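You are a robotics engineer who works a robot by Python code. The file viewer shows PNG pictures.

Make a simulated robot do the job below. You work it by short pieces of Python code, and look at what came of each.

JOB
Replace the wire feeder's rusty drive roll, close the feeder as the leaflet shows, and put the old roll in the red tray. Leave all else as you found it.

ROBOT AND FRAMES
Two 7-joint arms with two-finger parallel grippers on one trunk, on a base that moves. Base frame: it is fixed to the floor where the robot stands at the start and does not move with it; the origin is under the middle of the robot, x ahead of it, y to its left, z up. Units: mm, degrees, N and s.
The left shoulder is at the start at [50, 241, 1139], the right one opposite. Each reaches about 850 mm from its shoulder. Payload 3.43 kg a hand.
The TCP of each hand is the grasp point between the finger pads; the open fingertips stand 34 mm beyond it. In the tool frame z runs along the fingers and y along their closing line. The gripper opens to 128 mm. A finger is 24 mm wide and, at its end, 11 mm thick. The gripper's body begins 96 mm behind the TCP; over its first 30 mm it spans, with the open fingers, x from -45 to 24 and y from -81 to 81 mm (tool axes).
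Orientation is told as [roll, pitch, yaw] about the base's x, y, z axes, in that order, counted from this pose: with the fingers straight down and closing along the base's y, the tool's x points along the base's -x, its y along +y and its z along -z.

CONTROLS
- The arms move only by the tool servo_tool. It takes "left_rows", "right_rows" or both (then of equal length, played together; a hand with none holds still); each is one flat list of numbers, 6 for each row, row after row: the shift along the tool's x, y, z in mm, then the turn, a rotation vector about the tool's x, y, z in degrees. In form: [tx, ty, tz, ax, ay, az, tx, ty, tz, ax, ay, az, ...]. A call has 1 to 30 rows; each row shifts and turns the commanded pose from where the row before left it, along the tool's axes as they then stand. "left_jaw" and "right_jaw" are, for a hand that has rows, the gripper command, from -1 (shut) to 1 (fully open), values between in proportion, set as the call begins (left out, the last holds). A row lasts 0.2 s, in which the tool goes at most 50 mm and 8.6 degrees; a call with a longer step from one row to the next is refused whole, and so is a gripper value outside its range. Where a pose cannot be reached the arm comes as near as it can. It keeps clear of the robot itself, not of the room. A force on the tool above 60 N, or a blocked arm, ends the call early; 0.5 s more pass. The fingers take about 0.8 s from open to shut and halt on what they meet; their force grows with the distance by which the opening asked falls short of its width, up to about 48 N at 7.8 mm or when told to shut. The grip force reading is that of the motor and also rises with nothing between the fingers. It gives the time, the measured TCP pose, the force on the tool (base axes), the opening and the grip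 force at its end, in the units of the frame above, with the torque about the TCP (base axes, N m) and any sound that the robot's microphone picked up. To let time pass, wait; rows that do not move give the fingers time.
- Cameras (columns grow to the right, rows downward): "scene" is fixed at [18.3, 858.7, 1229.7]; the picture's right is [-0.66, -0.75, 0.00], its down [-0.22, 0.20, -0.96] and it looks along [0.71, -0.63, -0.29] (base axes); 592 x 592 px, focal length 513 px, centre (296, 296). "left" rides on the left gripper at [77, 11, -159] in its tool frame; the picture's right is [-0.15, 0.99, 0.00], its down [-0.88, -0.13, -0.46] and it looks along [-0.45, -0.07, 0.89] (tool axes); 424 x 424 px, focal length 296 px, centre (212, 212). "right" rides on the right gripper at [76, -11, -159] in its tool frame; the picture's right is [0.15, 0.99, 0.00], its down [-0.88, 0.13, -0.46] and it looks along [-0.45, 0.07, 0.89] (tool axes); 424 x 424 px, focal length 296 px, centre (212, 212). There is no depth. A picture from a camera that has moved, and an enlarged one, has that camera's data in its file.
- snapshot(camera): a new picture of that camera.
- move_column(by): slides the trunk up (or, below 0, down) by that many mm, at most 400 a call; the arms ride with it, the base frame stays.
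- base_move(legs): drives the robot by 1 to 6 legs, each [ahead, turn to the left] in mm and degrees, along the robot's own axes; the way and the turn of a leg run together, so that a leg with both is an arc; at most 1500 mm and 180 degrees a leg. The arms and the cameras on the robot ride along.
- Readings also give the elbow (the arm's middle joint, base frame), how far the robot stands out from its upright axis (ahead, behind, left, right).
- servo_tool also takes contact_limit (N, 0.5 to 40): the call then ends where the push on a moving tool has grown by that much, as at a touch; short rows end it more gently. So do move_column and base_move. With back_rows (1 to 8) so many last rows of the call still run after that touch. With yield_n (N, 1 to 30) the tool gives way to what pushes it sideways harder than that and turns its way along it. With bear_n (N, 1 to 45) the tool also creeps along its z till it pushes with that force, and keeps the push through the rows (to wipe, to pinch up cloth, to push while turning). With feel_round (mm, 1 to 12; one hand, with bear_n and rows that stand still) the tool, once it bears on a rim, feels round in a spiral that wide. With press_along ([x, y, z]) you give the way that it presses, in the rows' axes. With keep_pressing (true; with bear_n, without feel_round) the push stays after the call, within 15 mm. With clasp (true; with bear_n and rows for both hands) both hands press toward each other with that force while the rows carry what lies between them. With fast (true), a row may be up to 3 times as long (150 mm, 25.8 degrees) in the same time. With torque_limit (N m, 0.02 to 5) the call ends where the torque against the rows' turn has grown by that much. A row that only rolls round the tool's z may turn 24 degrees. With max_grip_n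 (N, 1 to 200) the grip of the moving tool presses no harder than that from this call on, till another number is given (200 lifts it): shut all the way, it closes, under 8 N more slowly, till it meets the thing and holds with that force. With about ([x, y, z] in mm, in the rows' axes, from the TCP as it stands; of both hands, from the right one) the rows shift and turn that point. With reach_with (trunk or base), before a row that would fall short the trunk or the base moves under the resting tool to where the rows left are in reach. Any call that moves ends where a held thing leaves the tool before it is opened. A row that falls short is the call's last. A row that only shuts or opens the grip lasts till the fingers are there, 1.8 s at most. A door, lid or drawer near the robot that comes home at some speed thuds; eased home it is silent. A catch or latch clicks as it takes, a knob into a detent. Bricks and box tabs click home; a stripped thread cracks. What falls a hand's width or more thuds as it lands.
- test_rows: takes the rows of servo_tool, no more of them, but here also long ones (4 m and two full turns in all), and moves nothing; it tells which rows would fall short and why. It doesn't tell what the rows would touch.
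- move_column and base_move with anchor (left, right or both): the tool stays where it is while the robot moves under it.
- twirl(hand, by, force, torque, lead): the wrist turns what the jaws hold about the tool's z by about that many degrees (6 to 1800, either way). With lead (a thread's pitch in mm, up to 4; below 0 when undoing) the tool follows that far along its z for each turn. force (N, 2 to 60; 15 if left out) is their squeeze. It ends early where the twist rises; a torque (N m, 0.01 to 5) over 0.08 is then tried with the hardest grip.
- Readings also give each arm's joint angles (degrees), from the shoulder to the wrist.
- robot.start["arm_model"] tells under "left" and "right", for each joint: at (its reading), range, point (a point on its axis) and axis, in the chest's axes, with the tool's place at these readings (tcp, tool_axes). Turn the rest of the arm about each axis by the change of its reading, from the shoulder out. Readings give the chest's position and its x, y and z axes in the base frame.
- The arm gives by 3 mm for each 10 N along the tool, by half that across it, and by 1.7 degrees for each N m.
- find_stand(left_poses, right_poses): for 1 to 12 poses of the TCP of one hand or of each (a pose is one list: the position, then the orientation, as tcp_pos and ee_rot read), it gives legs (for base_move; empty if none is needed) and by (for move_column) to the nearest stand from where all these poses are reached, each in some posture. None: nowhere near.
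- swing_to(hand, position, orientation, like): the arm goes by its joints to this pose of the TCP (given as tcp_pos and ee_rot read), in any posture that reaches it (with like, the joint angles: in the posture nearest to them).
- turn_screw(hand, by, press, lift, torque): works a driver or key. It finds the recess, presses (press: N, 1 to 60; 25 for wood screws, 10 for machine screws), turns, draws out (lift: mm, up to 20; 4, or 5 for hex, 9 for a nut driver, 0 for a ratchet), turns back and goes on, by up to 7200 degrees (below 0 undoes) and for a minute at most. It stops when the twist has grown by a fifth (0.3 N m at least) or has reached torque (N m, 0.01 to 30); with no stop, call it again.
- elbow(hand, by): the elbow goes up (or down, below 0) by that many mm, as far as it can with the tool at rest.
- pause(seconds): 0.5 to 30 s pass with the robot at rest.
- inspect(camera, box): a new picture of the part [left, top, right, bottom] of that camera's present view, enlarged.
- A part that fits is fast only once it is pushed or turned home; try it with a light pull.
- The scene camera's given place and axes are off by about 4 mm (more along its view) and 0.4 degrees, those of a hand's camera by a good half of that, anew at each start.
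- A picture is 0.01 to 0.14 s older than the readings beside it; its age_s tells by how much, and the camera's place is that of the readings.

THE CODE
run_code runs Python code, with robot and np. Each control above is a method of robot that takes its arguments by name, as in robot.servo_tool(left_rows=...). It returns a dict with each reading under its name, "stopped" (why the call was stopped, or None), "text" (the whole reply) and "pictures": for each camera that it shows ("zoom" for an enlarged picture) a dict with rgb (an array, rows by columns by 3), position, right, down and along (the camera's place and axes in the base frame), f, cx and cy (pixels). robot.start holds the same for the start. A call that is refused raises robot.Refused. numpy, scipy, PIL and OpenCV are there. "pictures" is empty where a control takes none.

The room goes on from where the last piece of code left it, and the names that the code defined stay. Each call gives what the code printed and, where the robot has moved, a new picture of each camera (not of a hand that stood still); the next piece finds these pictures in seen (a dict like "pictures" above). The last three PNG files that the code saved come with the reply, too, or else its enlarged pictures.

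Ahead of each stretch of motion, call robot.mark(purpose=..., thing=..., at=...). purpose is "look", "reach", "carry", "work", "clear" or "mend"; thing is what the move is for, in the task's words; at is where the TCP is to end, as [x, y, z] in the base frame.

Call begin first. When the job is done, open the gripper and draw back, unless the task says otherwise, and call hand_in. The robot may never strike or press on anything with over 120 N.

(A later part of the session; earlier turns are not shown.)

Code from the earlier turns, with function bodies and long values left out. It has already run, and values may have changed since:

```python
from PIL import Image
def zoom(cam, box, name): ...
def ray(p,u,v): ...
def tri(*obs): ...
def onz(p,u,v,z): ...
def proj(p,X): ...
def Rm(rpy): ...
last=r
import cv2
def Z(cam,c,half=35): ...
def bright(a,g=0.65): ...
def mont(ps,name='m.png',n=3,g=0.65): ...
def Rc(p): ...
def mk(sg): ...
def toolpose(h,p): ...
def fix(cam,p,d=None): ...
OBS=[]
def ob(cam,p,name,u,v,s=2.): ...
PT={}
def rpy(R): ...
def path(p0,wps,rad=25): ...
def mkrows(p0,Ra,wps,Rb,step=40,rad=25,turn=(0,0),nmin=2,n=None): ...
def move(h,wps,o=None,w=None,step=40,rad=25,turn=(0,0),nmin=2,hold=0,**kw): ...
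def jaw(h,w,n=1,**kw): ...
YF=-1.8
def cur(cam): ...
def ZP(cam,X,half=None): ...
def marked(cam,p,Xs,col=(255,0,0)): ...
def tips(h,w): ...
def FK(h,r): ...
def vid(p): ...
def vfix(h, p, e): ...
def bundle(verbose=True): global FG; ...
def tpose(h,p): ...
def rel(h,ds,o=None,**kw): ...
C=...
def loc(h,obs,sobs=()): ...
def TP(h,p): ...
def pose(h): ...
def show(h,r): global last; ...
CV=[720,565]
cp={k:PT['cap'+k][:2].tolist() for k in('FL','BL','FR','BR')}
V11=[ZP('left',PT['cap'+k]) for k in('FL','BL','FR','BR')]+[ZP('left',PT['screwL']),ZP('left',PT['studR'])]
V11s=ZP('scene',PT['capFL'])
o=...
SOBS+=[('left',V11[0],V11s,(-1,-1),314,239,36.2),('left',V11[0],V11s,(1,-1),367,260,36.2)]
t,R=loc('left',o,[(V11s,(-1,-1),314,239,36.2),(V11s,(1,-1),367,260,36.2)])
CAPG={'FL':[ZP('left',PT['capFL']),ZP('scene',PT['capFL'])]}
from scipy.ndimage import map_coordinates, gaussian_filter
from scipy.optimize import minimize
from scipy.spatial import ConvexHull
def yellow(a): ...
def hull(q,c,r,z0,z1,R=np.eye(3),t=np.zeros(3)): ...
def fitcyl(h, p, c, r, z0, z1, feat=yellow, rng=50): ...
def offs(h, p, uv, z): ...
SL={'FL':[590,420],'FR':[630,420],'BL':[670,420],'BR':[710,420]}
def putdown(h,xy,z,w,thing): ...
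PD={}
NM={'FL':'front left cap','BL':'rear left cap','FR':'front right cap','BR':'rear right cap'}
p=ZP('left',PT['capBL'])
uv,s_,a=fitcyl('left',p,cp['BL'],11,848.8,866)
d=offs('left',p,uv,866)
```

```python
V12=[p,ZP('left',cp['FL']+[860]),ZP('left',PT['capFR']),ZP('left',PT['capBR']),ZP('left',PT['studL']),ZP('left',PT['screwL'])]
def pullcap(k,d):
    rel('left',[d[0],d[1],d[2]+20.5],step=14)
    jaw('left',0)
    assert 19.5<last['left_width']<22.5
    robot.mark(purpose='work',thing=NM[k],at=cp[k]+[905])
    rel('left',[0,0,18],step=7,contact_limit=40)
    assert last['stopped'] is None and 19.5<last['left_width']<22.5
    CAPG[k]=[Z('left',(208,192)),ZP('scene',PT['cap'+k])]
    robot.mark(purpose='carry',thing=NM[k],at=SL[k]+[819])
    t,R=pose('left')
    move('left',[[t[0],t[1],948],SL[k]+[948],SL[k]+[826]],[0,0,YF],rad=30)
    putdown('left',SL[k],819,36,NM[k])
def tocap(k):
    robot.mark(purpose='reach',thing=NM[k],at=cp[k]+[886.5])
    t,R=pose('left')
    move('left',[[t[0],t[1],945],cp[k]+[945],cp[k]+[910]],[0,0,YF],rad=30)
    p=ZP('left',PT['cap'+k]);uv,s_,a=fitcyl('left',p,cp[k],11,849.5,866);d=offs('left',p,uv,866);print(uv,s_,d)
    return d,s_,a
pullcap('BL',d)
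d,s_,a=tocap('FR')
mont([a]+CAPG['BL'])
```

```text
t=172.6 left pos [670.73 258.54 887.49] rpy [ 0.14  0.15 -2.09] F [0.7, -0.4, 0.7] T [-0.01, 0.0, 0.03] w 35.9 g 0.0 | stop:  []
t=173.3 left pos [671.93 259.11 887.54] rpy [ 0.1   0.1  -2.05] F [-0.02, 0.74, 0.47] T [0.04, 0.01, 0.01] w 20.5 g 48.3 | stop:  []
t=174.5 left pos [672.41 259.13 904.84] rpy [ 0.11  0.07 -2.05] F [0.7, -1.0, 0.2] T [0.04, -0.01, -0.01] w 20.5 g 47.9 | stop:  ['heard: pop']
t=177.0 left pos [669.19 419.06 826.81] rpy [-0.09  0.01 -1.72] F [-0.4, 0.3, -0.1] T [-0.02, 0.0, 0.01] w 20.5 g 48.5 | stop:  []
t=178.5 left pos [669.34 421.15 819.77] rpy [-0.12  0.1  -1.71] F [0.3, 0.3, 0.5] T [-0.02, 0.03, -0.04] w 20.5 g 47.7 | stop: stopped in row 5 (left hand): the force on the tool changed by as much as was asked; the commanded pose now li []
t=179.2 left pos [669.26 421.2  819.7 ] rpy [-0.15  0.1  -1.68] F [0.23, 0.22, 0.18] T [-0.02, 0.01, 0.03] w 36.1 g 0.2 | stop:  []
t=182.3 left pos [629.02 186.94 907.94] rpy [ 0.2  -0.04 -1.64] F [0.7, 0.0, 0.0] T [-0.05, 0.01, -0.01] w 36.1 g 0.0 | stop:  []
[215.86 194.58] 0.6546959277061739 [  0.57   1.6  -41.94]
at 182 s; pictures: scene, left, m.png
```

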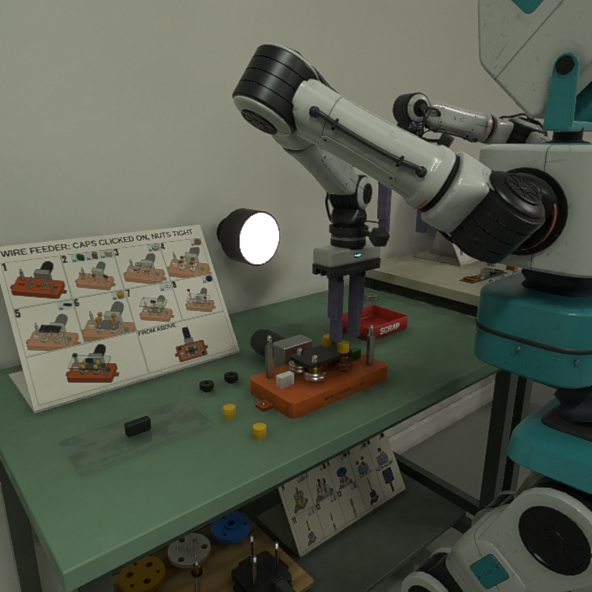

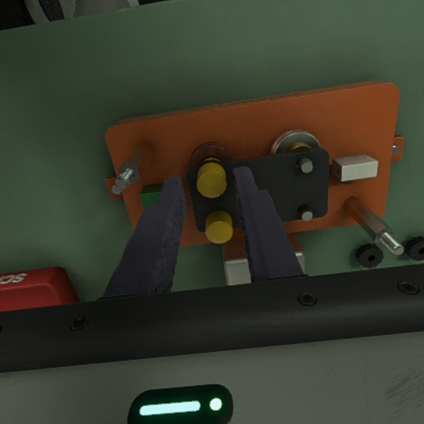

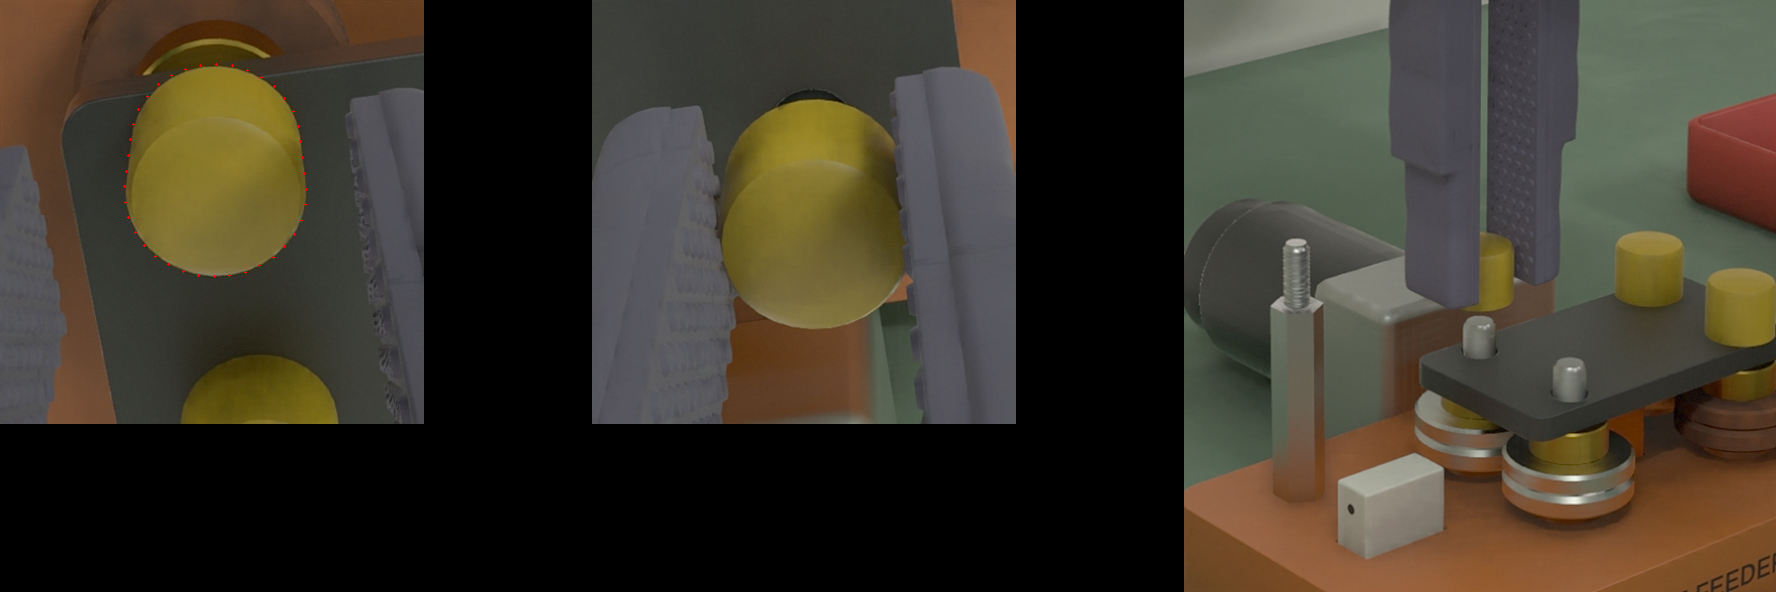

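```python
V13=[ZP('left',X) for X in(PT['capFR'],PT['capBR'],cp['FL']+[860],cp['BL']+[860],PT['studR'],PT['studL'])]
pullcap('FR',d)
d,s_,a=tocap('BR')
assert s_>.3 and np.linalg.norm(d[:2])<4
rel('left',[d[0],d[1],d[2]+20.5],step=14)
jaw('left',0)
k='BR'
assert 19.5<last['left_width']<22.5
robot.mark(purpose='work',thing=NM[k],at=cp[k]+[905])
rel('left',[0,0,18],step=7,contact_limit=40)
assert last['stopped'] is None and 19.5<last['left_width']<22.5
CAPG[k]=[Z('left',(208,192)),ZP('scene',PT['cap'+k])]
V14=[ZP('left',X) for X in(cp['FR']+[860],cp['FL']+[860],cp['BL']+[860],PT['studR'],PT['studL'],PT['screwR'])]
robot.mark(purpose='carry',thing=NM[k],at=SL[k]+[819])
t,R=pose('left')
move('left',[[t[0],t[1],950],SL[k]+[950],SL[k]+[826]],[0,0,YF],rad=30)
putdown('left',SL[k],819,36,NM[k])
mont(CAPG['FR']+CAPG['BR'],n=2)
mont(V14,'m2.png')
```

```text
t=183.2 left pos [628.98 188.34 887.46] rpy [ 0.16 -0.03 -1.63] F [-0.3, 0.2, -0.6] T [0.0, -0.01, 0.0] w 36.1 g 0.1 | stop:  []
t=183.9 left pos [629.22 188.08 887.23] rpy [ 0.15  0.01 -2.15] F [0.17, -0.53, 0.22] T [0.04, -0.01, -0.01] w 20.8 g 47.8 | stop:  []
t=185.1 left pos [630.34 189.56 906.31] rpy [ 0.09 -0.07 -2.11] F [0.1, 0.3, 0.8] T [0.01, 0.0, 0.02] w 20.8 g 48.1 | stop:  ['heard: pop']
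t=188.1 left pos [628.3  420.26 824.89] rpy [ 0.33 -0.03 -1.66] F [-0.1, 0.4, 0.4] T [-0.05, 0.02, 0.01] w 20.8 g 48.3 | stop:  []
t=189.7 left pos [629.54 418.63 818.4 ] rpy [ 0.35 -0.03 -1.67] F [-0.4, 0.7, 1.1] T [0.01, 0.04, 0.0] w 20.8 g 47.1 | stop: stopped in row 5 (left hand): the force on the tool changed by as much as was asked; the commanded pose now li []
t=190.5 left pos [629.53 418.69 818.4 ] rpy [ 0.35 -0.02 -1.67] F [0.19, 0.14, 0.46] T [-0.02, -0.02, -0.01] w 35.7 g 0.0 | stop:  []
t=193.6 left pos [672.41 186.67 910.75] rpy [-0.1   0.1  -1.63] F [0.8, -0.3, -0.4] T [0.03, 0.06, 0.03] w 35.7 g 0.0 | stop:  []
[209.81 203.67] 0.5157145197647355 [ -1.37   0.2  -44.75]
t=194.5 left pos [671.47 186.45 886.47] rpy [-0.13  0.1  -1.65] F [0.8, 0.1, -0.2] T [-0.02, 0.01, -0.03] w 35.7 g 0.2 | stop:  []
t=195.2 left pos [671.25 186.95 886.5 ] rpy [-0.38 -0.25 -1.69] F [-0.25, 0.95, 0.45] T [-0.05, -0.03, -0.02] w 20.9 g 47.6 | stop:  []
t=196.6 left pos [670.61 186.94 904.71] rpy [-0.37 -0.18 -1.63] F [-0.2, 0.1, -0.5] T [-0.02, -0.03, 0.01] w 20.9 g 47.8 | stop:  ['heard: pop']
t=199.7 left pos [710.43 420.64 826.1 ] rpy [-0.03  0.1  -1.76] F [-0.1, -1.0, -0.1] T [0.0, 0.01, 0.0] w 20.9 g 48.2 | stop:  []
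t=201.3 left pos [710.69 420.75 818.7 ] rpy [-0.04  0.13 -1.74] F [-1.2, 0.5, 1.0] T [-0.02, 0.0, 0.02] w 20.9 g 48.1 | stop: stopped in row 6 (left hand): the force on the tool changed by as much as was asked; the commanded pose now li []
t=201.8 left pos [709.84 421.38 818.86] rpy [-0.03  0.1  -1.83] F [-0.23, -0.05, -0.04] T [0.02, 0.0, -0.02] w 35.9 g 0.2 | stop:  []
at 202 s; pictures: scene, left, m.png, m2.png
```

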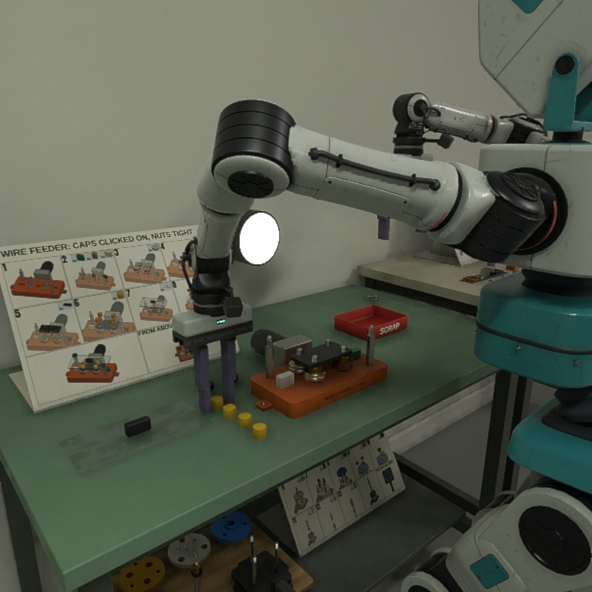

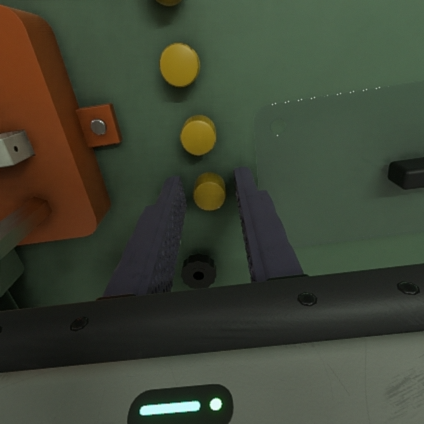

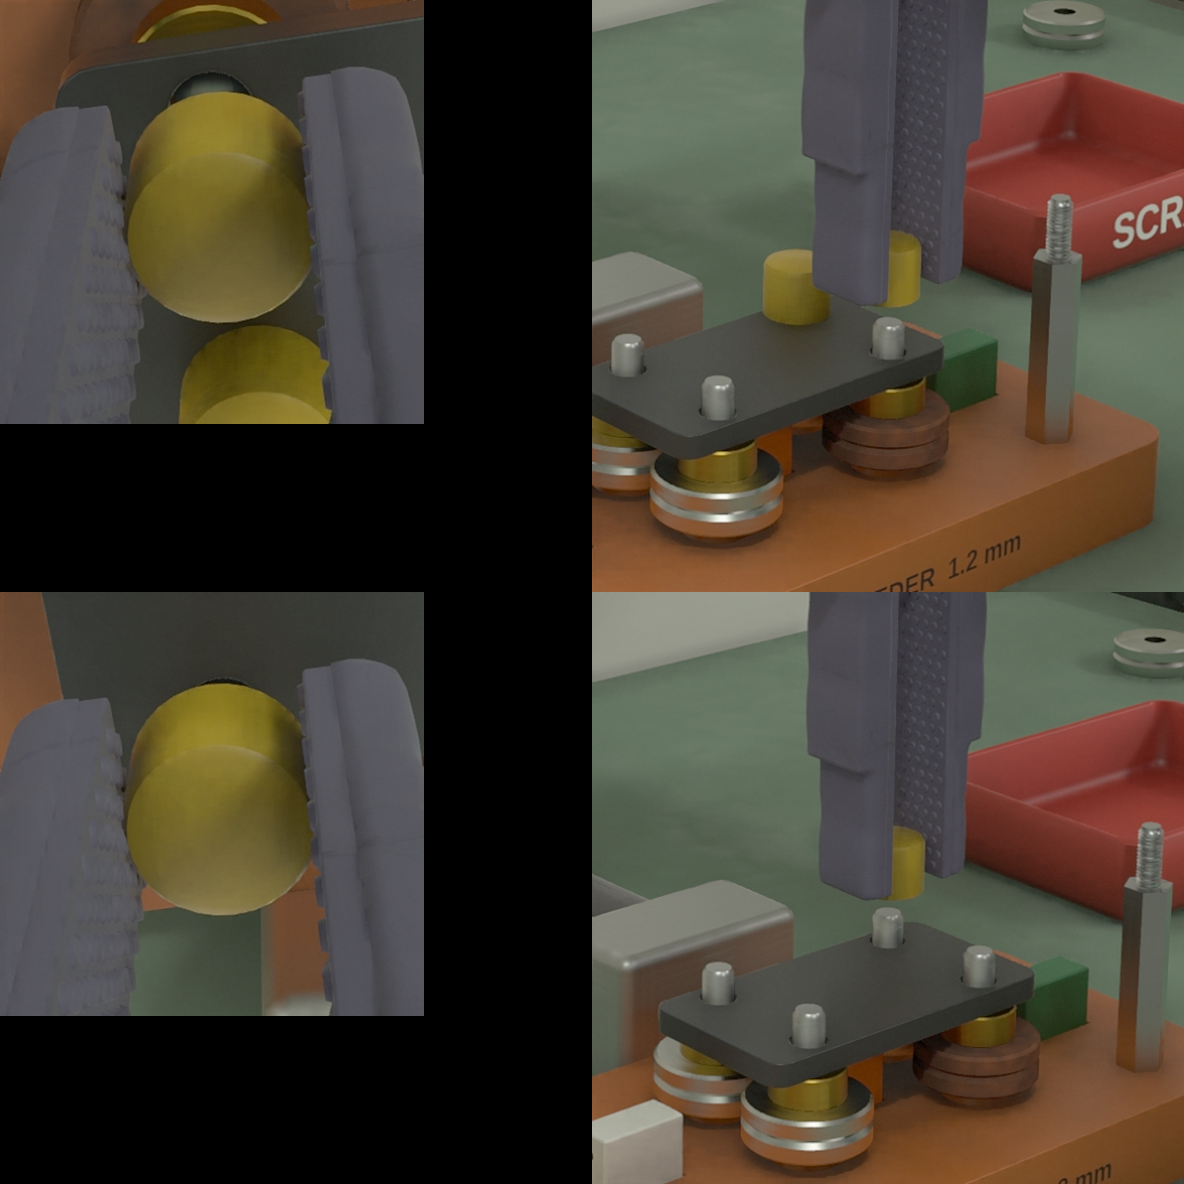

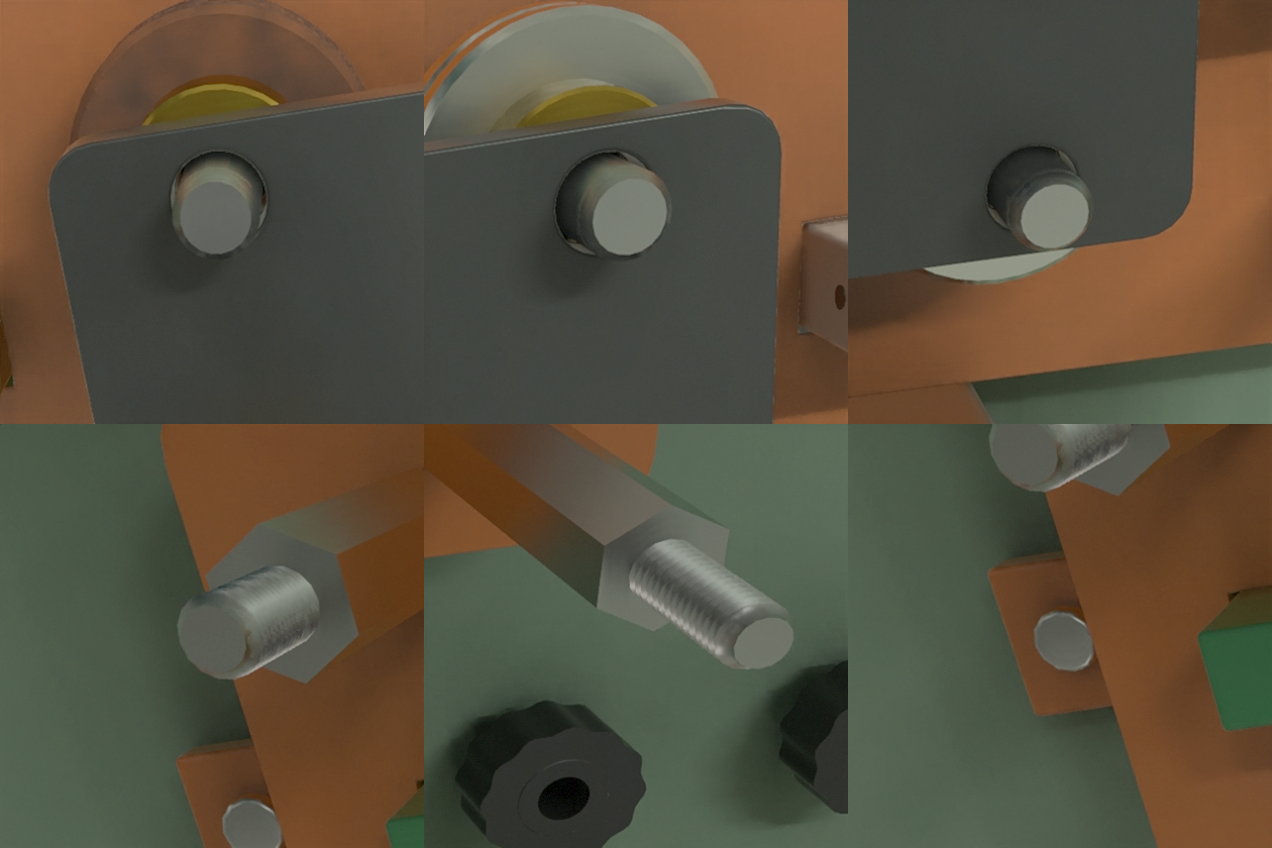

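```python
Vs=ZP('scene',C+[850])
big=cv2.resize(bright(Vs['rgb'][150:450,60:520],.55),None,fx=3,fy=3,interpolation=cv2.INTER_CUBIC);Image.fromarray(big).save('m.png')
mont(V13[2:]+[V12[1],V12[4]],'m2.png')
```

```text
at 202 s; pictures: m.png, m2.png
```

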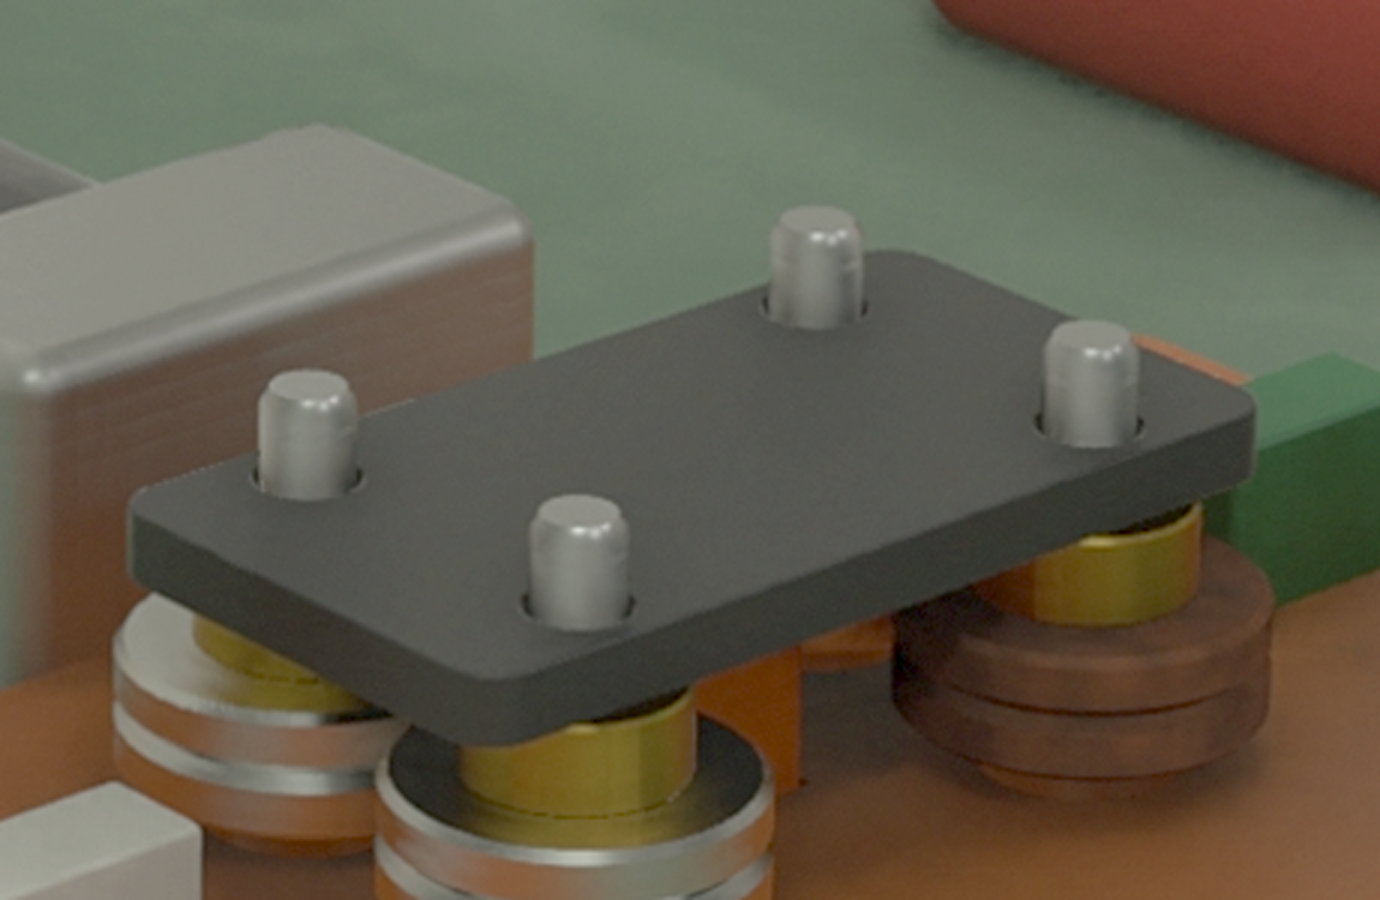

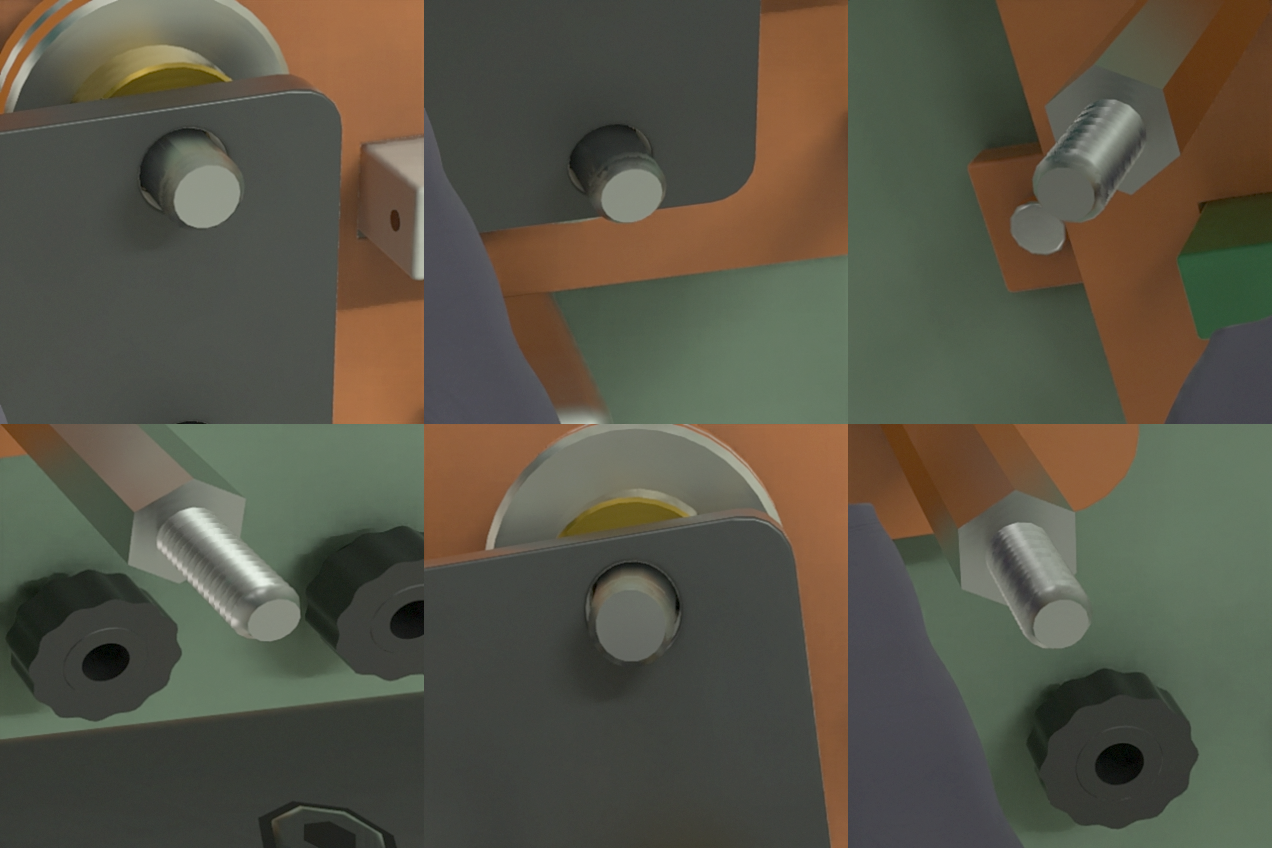

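```python
B=lambda u,v:(60+u/3,150+v/3)
for n,(u,v) in dict(shFL=(581,510),shBL=(309,384),shFR=(1093,334),shBR=(817,220)).items(): ob('scene',Vs,n,*B(u,v),1.5)
for p,n,u,v in [(V14[0],'shFR',215.5,218),(V14[1],'shFL',205,215.5),(V14[2],'shBL',206.5,216),(V14[3],'studR',213,211),(V14[4],'studL',339,218),(V14[5],'screwR',215,217.5),
  (V13[2],'shFL',207,196),(V13[3],'shBL',208,195),(V13[4],'studR',215,193),(V13[4],'screwR',190,229),(V13[5],'studL',273,195),
  (V12[1],'shFL',208,201),(V12[4],'studL',212,200)]: ob('left',p,n,u,v)
ob('left',V12[0],'capBL',208.5,203,3)
import time;t0=time.time();bundle();print(time.time()-t0)
def zat(q,u,v,xy):
    o,d=ray(q,u,v);s=(np.array(xy[:2])-o[:2])@d[:2]/(d[:2]@d[:2]);return o+d*s
qs=fix('scene',Vs)
print('plate top',zat(qs,*B(578,606),PT['shFL']),zat(qs,*B(307,477),PT['shBL']),zat(qs,*B(1090,426),PT['shFR']))
zp=zat(qs,*B(578,606),PT['shFL'])[2]
e=onz(qs,*B(500,678),zp);print('edge',e,'bottom',zat(qs,*B(500,745),e))
for p,u,v in[(V14[0],62,270),(V14[0],93,420),(V14[0],300,109),(V14[1],357,200),(V14[1],351,420),(V14[2],345,150),(V14[2],60,270)]: print(onz(TP('left',p),u,v,zp))
```

```text
left [ 2.9  -1.73 -0.85  0.12 -0.13 -0.05 -0.04] [0.31 0.36 0.64 0.09 0.08 0.08 0.18]
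right [-1.83 -0.83 -0.84  0.01 -0.16  0.03 -0.  ] [0.84 0.67 0.72 0.17 0.21 0.1  0.2 ]
scene [ 1.94 -1.65  5.32  0.19  0.25 -0.34  0.02] [2.12 2.83 3.06 0.17 0.13 0.12 0.19]
finger [11.58 34.    0.56] cost 26.534522368486936
capBL [672.93 258.48 866.53] [0.38 0.37 0.64]
capBR [670.71 186.94 866.83] [0.48 0.46 0.79]
capFL [631.5  259.7  866.31] [0.39 0.38 0.65]
capFR [629.39 188.04 866.93] [0.43 0.43 0.7 ]
new [ 948.17 -277.76  795.83] [2.52 2.37 2.6 ]
screwL [655.15 359.46 791.78] [0.42 0.45 0.69]
screwR [648.16  86.12 790.7 ] [0.63 0.66 1.32]
shBL [673.11 258.49 858.91] [0.41 0.38 0.59]
shBR [ 9446.62 -8817.03 -4149.66] [7.88e+08 8.09e+08 4.50e+08]
shFL [631.65 259.61 858.88] [0.38 0.37 0.57]
shFR [629.89 187.89 858.88] [0.41 0.42 0.63]
studL [693.65 313.64 892.69] [0.38 0.38 0.55]
studR [608.95 132.75 892.71] [0.43 0.47 0.6 ]
[ 357.4  324.4 1211.5] [-0.06  0.6   0.44  0.04 -0.01  0.02]
[ 641.1  328.5 1211.8] [-1.12  0.01  0.02  0.02  0.01 -0.05]
[ 353.9 -103.8 1217.4] [ 0.1  -0.04  0.05 -0.   -0.   -0.  ]
[ 639.9 -100.5 1216.9] [ 0.11 -0.22 -0.1  -0.01 -0.   -0.  ]
[ 708.9  390.  1106. ] [-0.87  0.07 -0.38  0.04 -0.02 -0.02]
[ 706.5  389.7 1075. ] [-0.62 -0.26  0.7  -0.02  0.05  0.02]
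[ 679.4  238.  1079.7] [ 0.57 -0.11 -1.36  0.02 -0.01 -0.04]
[728.8 284.  981.3] [ 0.38 -0.28 -0.34 -0.02 -0.05 -0.01]
[ 539.9  168.8 1089. ] [-0.6  -0.1   0.15 -0.01 -0.01  0.02]
[ 639.9  145.7 1103.2] [ 0.46  0.35 -0.12 -0.01 -0.    0.01]
[ 556.5  272.6 1070. ] [ 0.92  0.24 -0.53 -0.01 -0.01  0.  ]
[ 593.4  200.9 1064.9] [-0.74  0.16 -0.39  0.04  0.09  0.03]
[ 551.5  199.  1067.6] [ 0.65 -0.08  1.49 -0.04 -0.04 -0.01]
[ 597.5  269.7 1069.7] [ 0.82 -0.11  0.26 -0.01 -0.01  0.04]
[(16, 'l', 'capFL', [-2.7, 0.7])]
[ 0.34  1.55 -0.59 -1.58  0.54 -0.79 -0.35  0.69  0.3  -0.75  0.18 -0.92  0.16 -0.74  0.45 -0.23  0.07 -0.72  0.18  0.49 -0.74  1.59 -1.9   0.5
  0.55 -0.45 -0.61  0.29  1.06 -0.66 -0.12  0.62 -0.22 -0.57 -0.03  1.01  1.19  0.6  -0.55  0.06 -0.23  0.04  0.43  0.45 -0.51 -2.17 -0.97 -0.4 ]
2.9383959770202637
plate top [631.7  259.66 848.56] [673.12 258.51 848.58] [629.71 187.73 848.53]
edge [624.36 277.24 848.56] bottom [624.28 277.16 841.41]
[634.66 167.8  848.56]
[653.43 167.33 848.56]
[621.46 199.05 848.56]
[634.95 279.47 848.56]
[660.62 278.97 848.56]
[671.56 278.32 848.56]
[681.37 242.54 848.56]
at 202 s; pictures: none, as the robot has not moved
```

```python
OBS[:]=[o for o in OBS if o[2]!='shBR'];PT['shBR']=PT['shBL']+PT['shFR']-PT['shFL']
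YF=-1.5;C=((PT['shBL']+PT['shFR'])/2)[:2].tolist();print(C)
robot.mark(purpose='reach',thing='black plate',at=C+[876])
rel('left',[0,0,75],step=40)
move('left',[[705,415,950],C+[950],C+[905]],[0,0,YF],w=128,rad=30)
SH=['shFL','shBL','shFR','shBR']
V15=[ZP('left',PT[n]) for n in SH];V15s=[ZP('scene',np.array(C+[860])+[0,s*45,0]) for s in(1,-1)]
mont([marked('left',p,[PT[n] for n in SH]) for p in V15],n=2)
mont([marked('scene',p,tips('left',129)) for p in V15s],'m2.png')
```

```text
[651.495431512127, 223.19221496640102]
t=202.7 left pos [707.41 420.07 891.69] rpy [-0.11  0.09 -1.78] F [-0.1, -0.3, -0.5] T [-0.02, -0.03, -0.03] w 35.9 g 0.0 | stop:  []
t=205.1 left pos [652.78 224.27 906.92] rpy [ 0.17  0.02 -1.69] F [1.3, 0.0, -0.5] T [-0.03, -0.03, -0.01] w 127.8 g 0.0 | stop:  []
at 205 s; pictures: scene, left, m.png, m2.png
```

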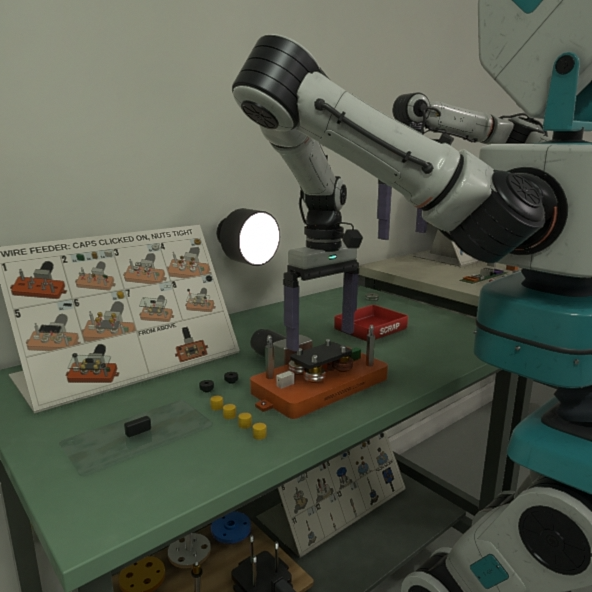

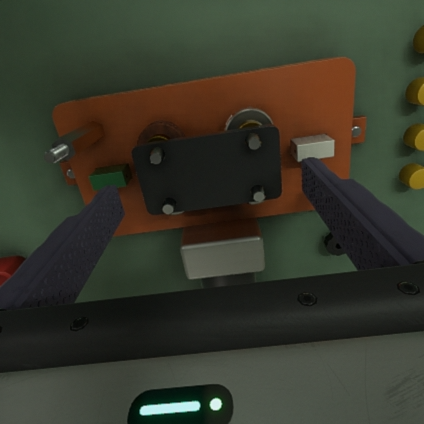

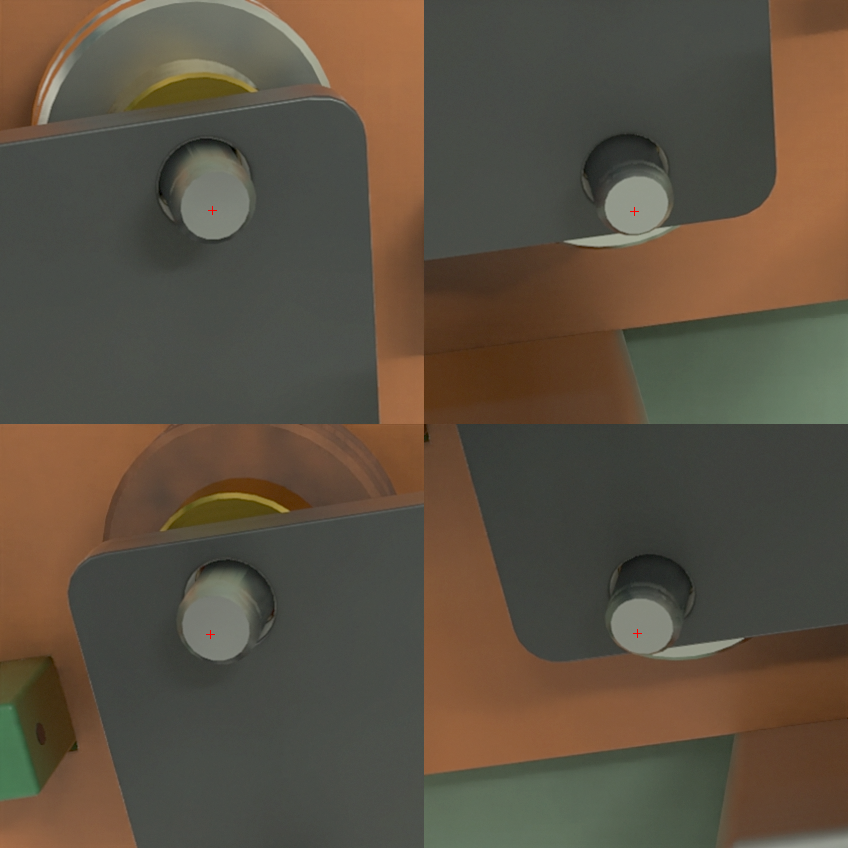

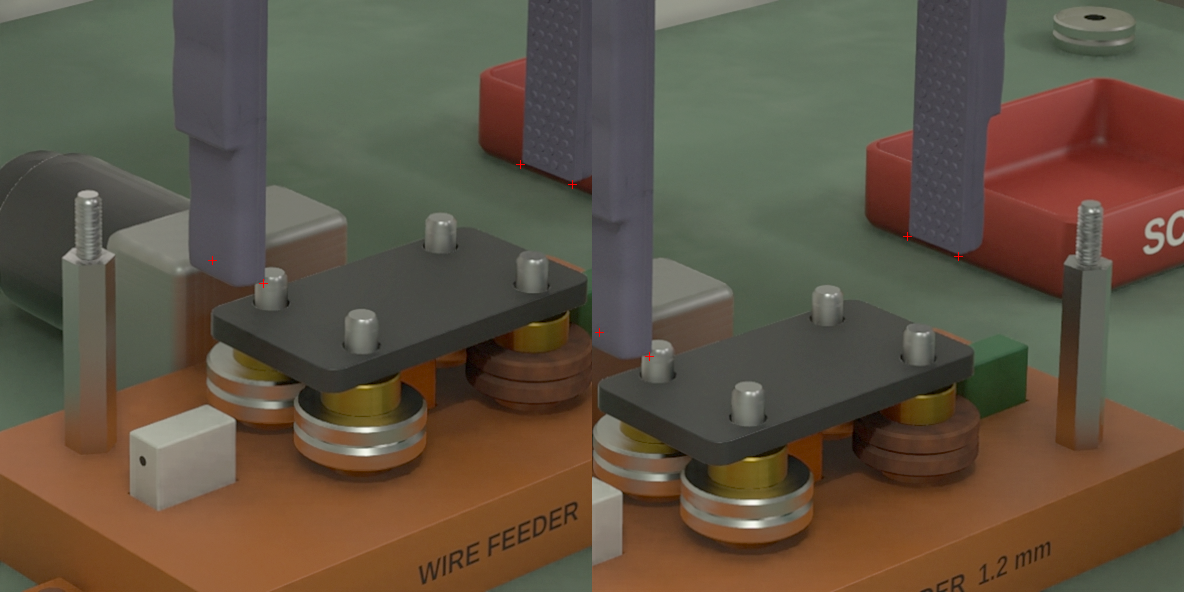

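```python
o=[(V15[0],'shFL',215,205),(V15[1],'shBL',212.5,204.5),(V15[2],'shFR',216,202.5),(V15[3],'shBR',217.5,202.5)]
t,R=loc('left',o,[(V15s[1],(-1,-1),318,234,127.8),(V15s[1],(1,-1),369,253,127.8)])
for p,n,u,v in o: ob('left',p,n,u,v)
ob('scene',Vs,'shBR',*B(817,220),1.5)
rel('left',np.array(C+[876.3])-t,w=123,step=14)
V16=[ZP('left',PT[n]) for n in SH];V16s=[ZP('scene',np.array(C+[860])+[0,s*45,0]) for s in(1,-1)]
def fitdisc(h,p,X,r,rng=44,q=None):
    q=q or fix(h,p);H,N=hull(q,X,r,X[2],X[2]-1e-3);Y=gaussian_filter(np.log(p['rgb'].astype(float).mean(2)+8),.8)
    def sc(d):
        f=lambda P:map_coordinates(Y,[P[:,1]+d[1],P[:,0]+d[0]],order=1,mode='nearest')
        i=np.r_[f(H-2.5*N),f(H-9*N)]
        return -np.mean(np.clip(np.abs(f(H-1.7*N)-f(H+1.7*N)),0,.3))+np.std(i)
    d=min([(a,b) for a in range(-rng,rng+1,2) for b in range(-rng,rng+1,2)],key=sc)
    s=minimize(sc,np.array(d,float),method='Nelder-Mead',options=dict(initial_simplex=np.array([d,(d[0]+1,d[1]),(d[0],d[1]+1)],float)))
    return proj(q,X)+s.x+.5,-s.fun
for p,n in zip(V15,SH): print(n,fitdisc('left',p,PT[n],3.9))
o=[(p,n,*fitdisc('left',p,PT[n],3.9)[0]) for p,n in zip(V16,SH)]
t,R=loc('left',o)
mont([marked('scene',p,[t+R@[sx*11.6,sy*(last['left_width']/2+.5),34] for sx in(1,-1) for sy in(1,-1)]) for p in V16s],'m2.png')
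```

```text
loc [653.17 223.25 907.75] [ 0.18  0.09 -1.68] delta [ 0.37 -0.5   1.21 -0.   -0.    0.01] res [ 0.37 -0.6  -0.    0.24 -0.06  1.28  0.38 -0.2  -1.51 -0.55 -1.02  0.41]
t=206.1 left pos [651.72 224.22 875.91] rpy [ 0.17 -0.01 -1.73] F [1.0, -0.5, -0.2] T [-0.01, -0.01, 0.0] w 123.0 g 0.1 | stop:  []
shFL (array([215.13, 205.14]), np.float64(0.18738462525919172))
shBL (array([212.33, 204.83]), np.float64(0.2936021410473685))
shFR (array([216.11, 203.91]), np.float64(0.19124585826111098))
shBR (array([217.37, 202.31]), np.float64(0.29564500372105124))
loc [651.47 223.13 876.53] [ 0.14 -0.04 -1.71] delta [-0.09 -0.26  0.41 -0.01 -0.    0.03] res [ 0.07 -0.46 -0.18  0.03 -0.3   0.23  0.38  0.27]
at 206 s; pictures: scene, left, m2.png
```

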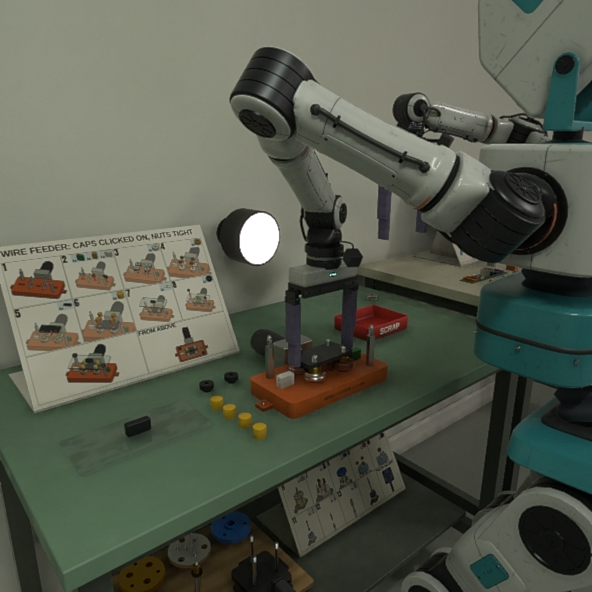

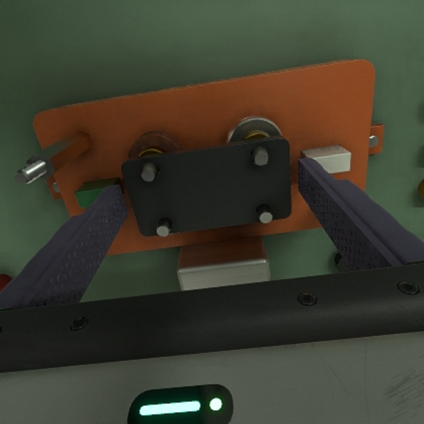

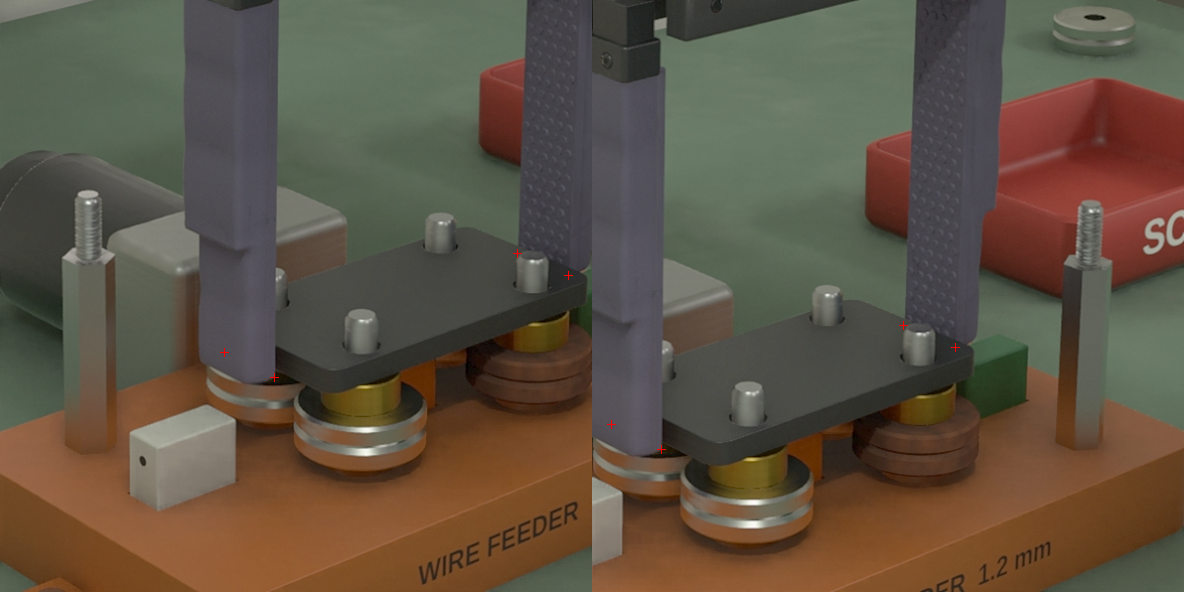

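```python
PLATE_GRIP=(t,R)
jaw('left',0,max_grip_n=30)
HP0=[ZP('left',PT[n]) for n in SH]
PL=[595,535]
robot.mark(purpose='carry',thing='black plate',at=PL+[816])
rel('left',[0,0,24],step=8,contact_limit=8)
HP1=[ZP('left',PT[n]) for n in SH];HP1s=ZP('scene',C+[860])
mont(HP1,n=2);mont([HP1s],'m2.png')
```

```text
t=207.0 left pos [651.7  224.22 875.86] rpy [ 0.17 -0.02 -1.69] F [-0.08, -0.16, -0.1] T [0.02, -0.03, -0.01] w 111.6 g 28.2 | stop:  []
t=208.5 left pos [651.22 224.76 898.73] rpy [ 0.21 -0.05 -1.73] F [-0.1, 0.3, -1.9] T [0.0, -0.02, -0.01] w 111.4 g 28.0 | stop:  []
at 209 s; pictures: scene, left, m.png, m2.png
```

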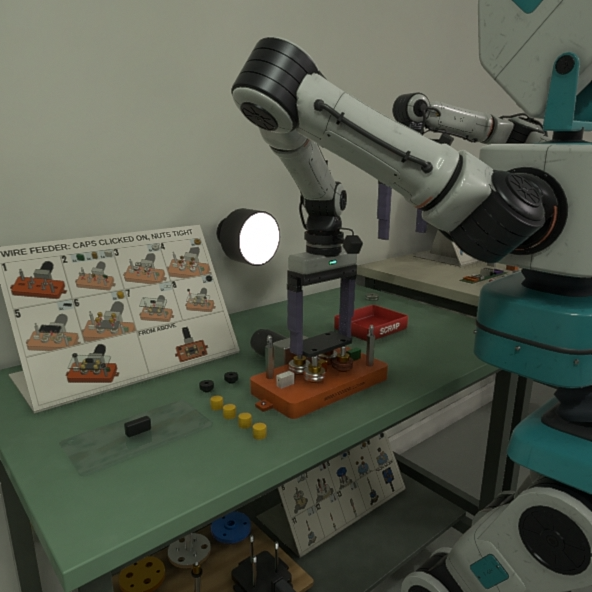

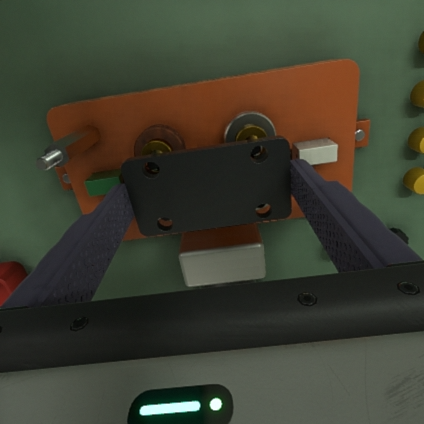

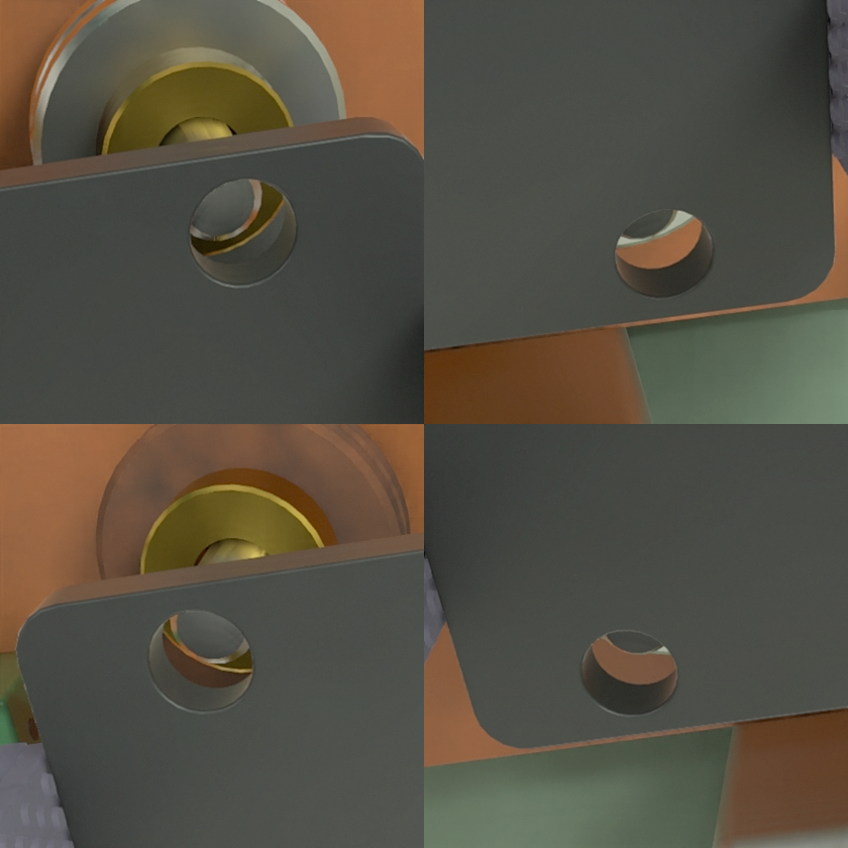

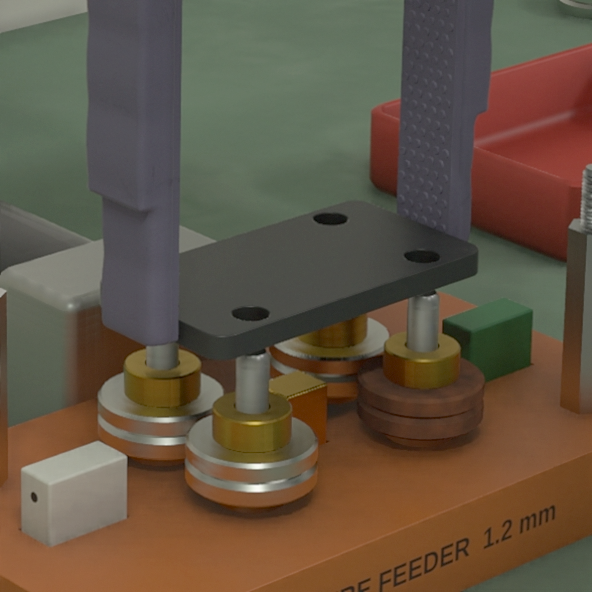

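```python
def plan2(spec):
    P={h:pose(h) for h in spec}
    f=lambda h,n=None:mkrows(P[h][0],P[h][1],spec[h]['wps'],Rm(spec[h]['o']),spec[h].get('step',40),spec[h].get('rad',30),spec[h].get('turn',(0,0)),n=n)
    n=max(len(f(h)) for h in spec);return {h+'_rows':f(h,n).ravel().tolist() for h in spec}
def move2(spec):
    a=plan2(spec)
    for h in spec:
        if 'w' in spec[h]: a[h+'_jaw']=spec[h]['w']/64-1
    r=robot.servo_tool(**a)
    for h in spec: show(h,r)
HPa=Z('left',(152,168))
FR=PT['shFR'][:2].tolist();t,R=pose('left')
spec={'left':dict(wps=[[t[0],t[1],950],[625,400,950],[600,520,900]],o=[0.1,0,-1.6]),
      'right':dict(wps=[[680,30,1020],FR+[965],FR+[908]],o=[0,0,YF],w=40)}
tr=robot.test_rows(**plan2(spec))['text'];print(tr)
assert 'every row is in reach' in tr
robot.mark(purpose='reach',thing='spacer on the rusty drive roll',at=FR+[867])
move2(spec)
print(last['right_joint angles'])
W1=[ZP('right',PT[n]) for n in SH+['studR','studL']];W1s=ZP('scene',FR+[860])
mont([marked('right',p,[PT[n] for n in SH+['studR','studL']]) for p in W1]);mont([marked('scene',W1s,tips('right',41)),HPa,Z('left',(152,168))],'m2.png')
```

```text
right hand would fall short: row 10 (row 10: the arm would meet the robot's body; short by 25.0 mm and 0.0 degrees; no clear posture reaches the last pose from here; it does with the tool turned by [11.0, 10.0, 0.0] degrees about the base axes; with reach_with the robot looks for a place from which the rows are in reach)
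Traceback (most recent call last):
  File "code39", line 17, in <module>
    assert 'every row is in reach' in tr
           ^^^^^^^^^^^^^^^^^^^^^^^^^^^^^
AssertionError
at 209 s; pictures: scene, 445_zoom.png
```

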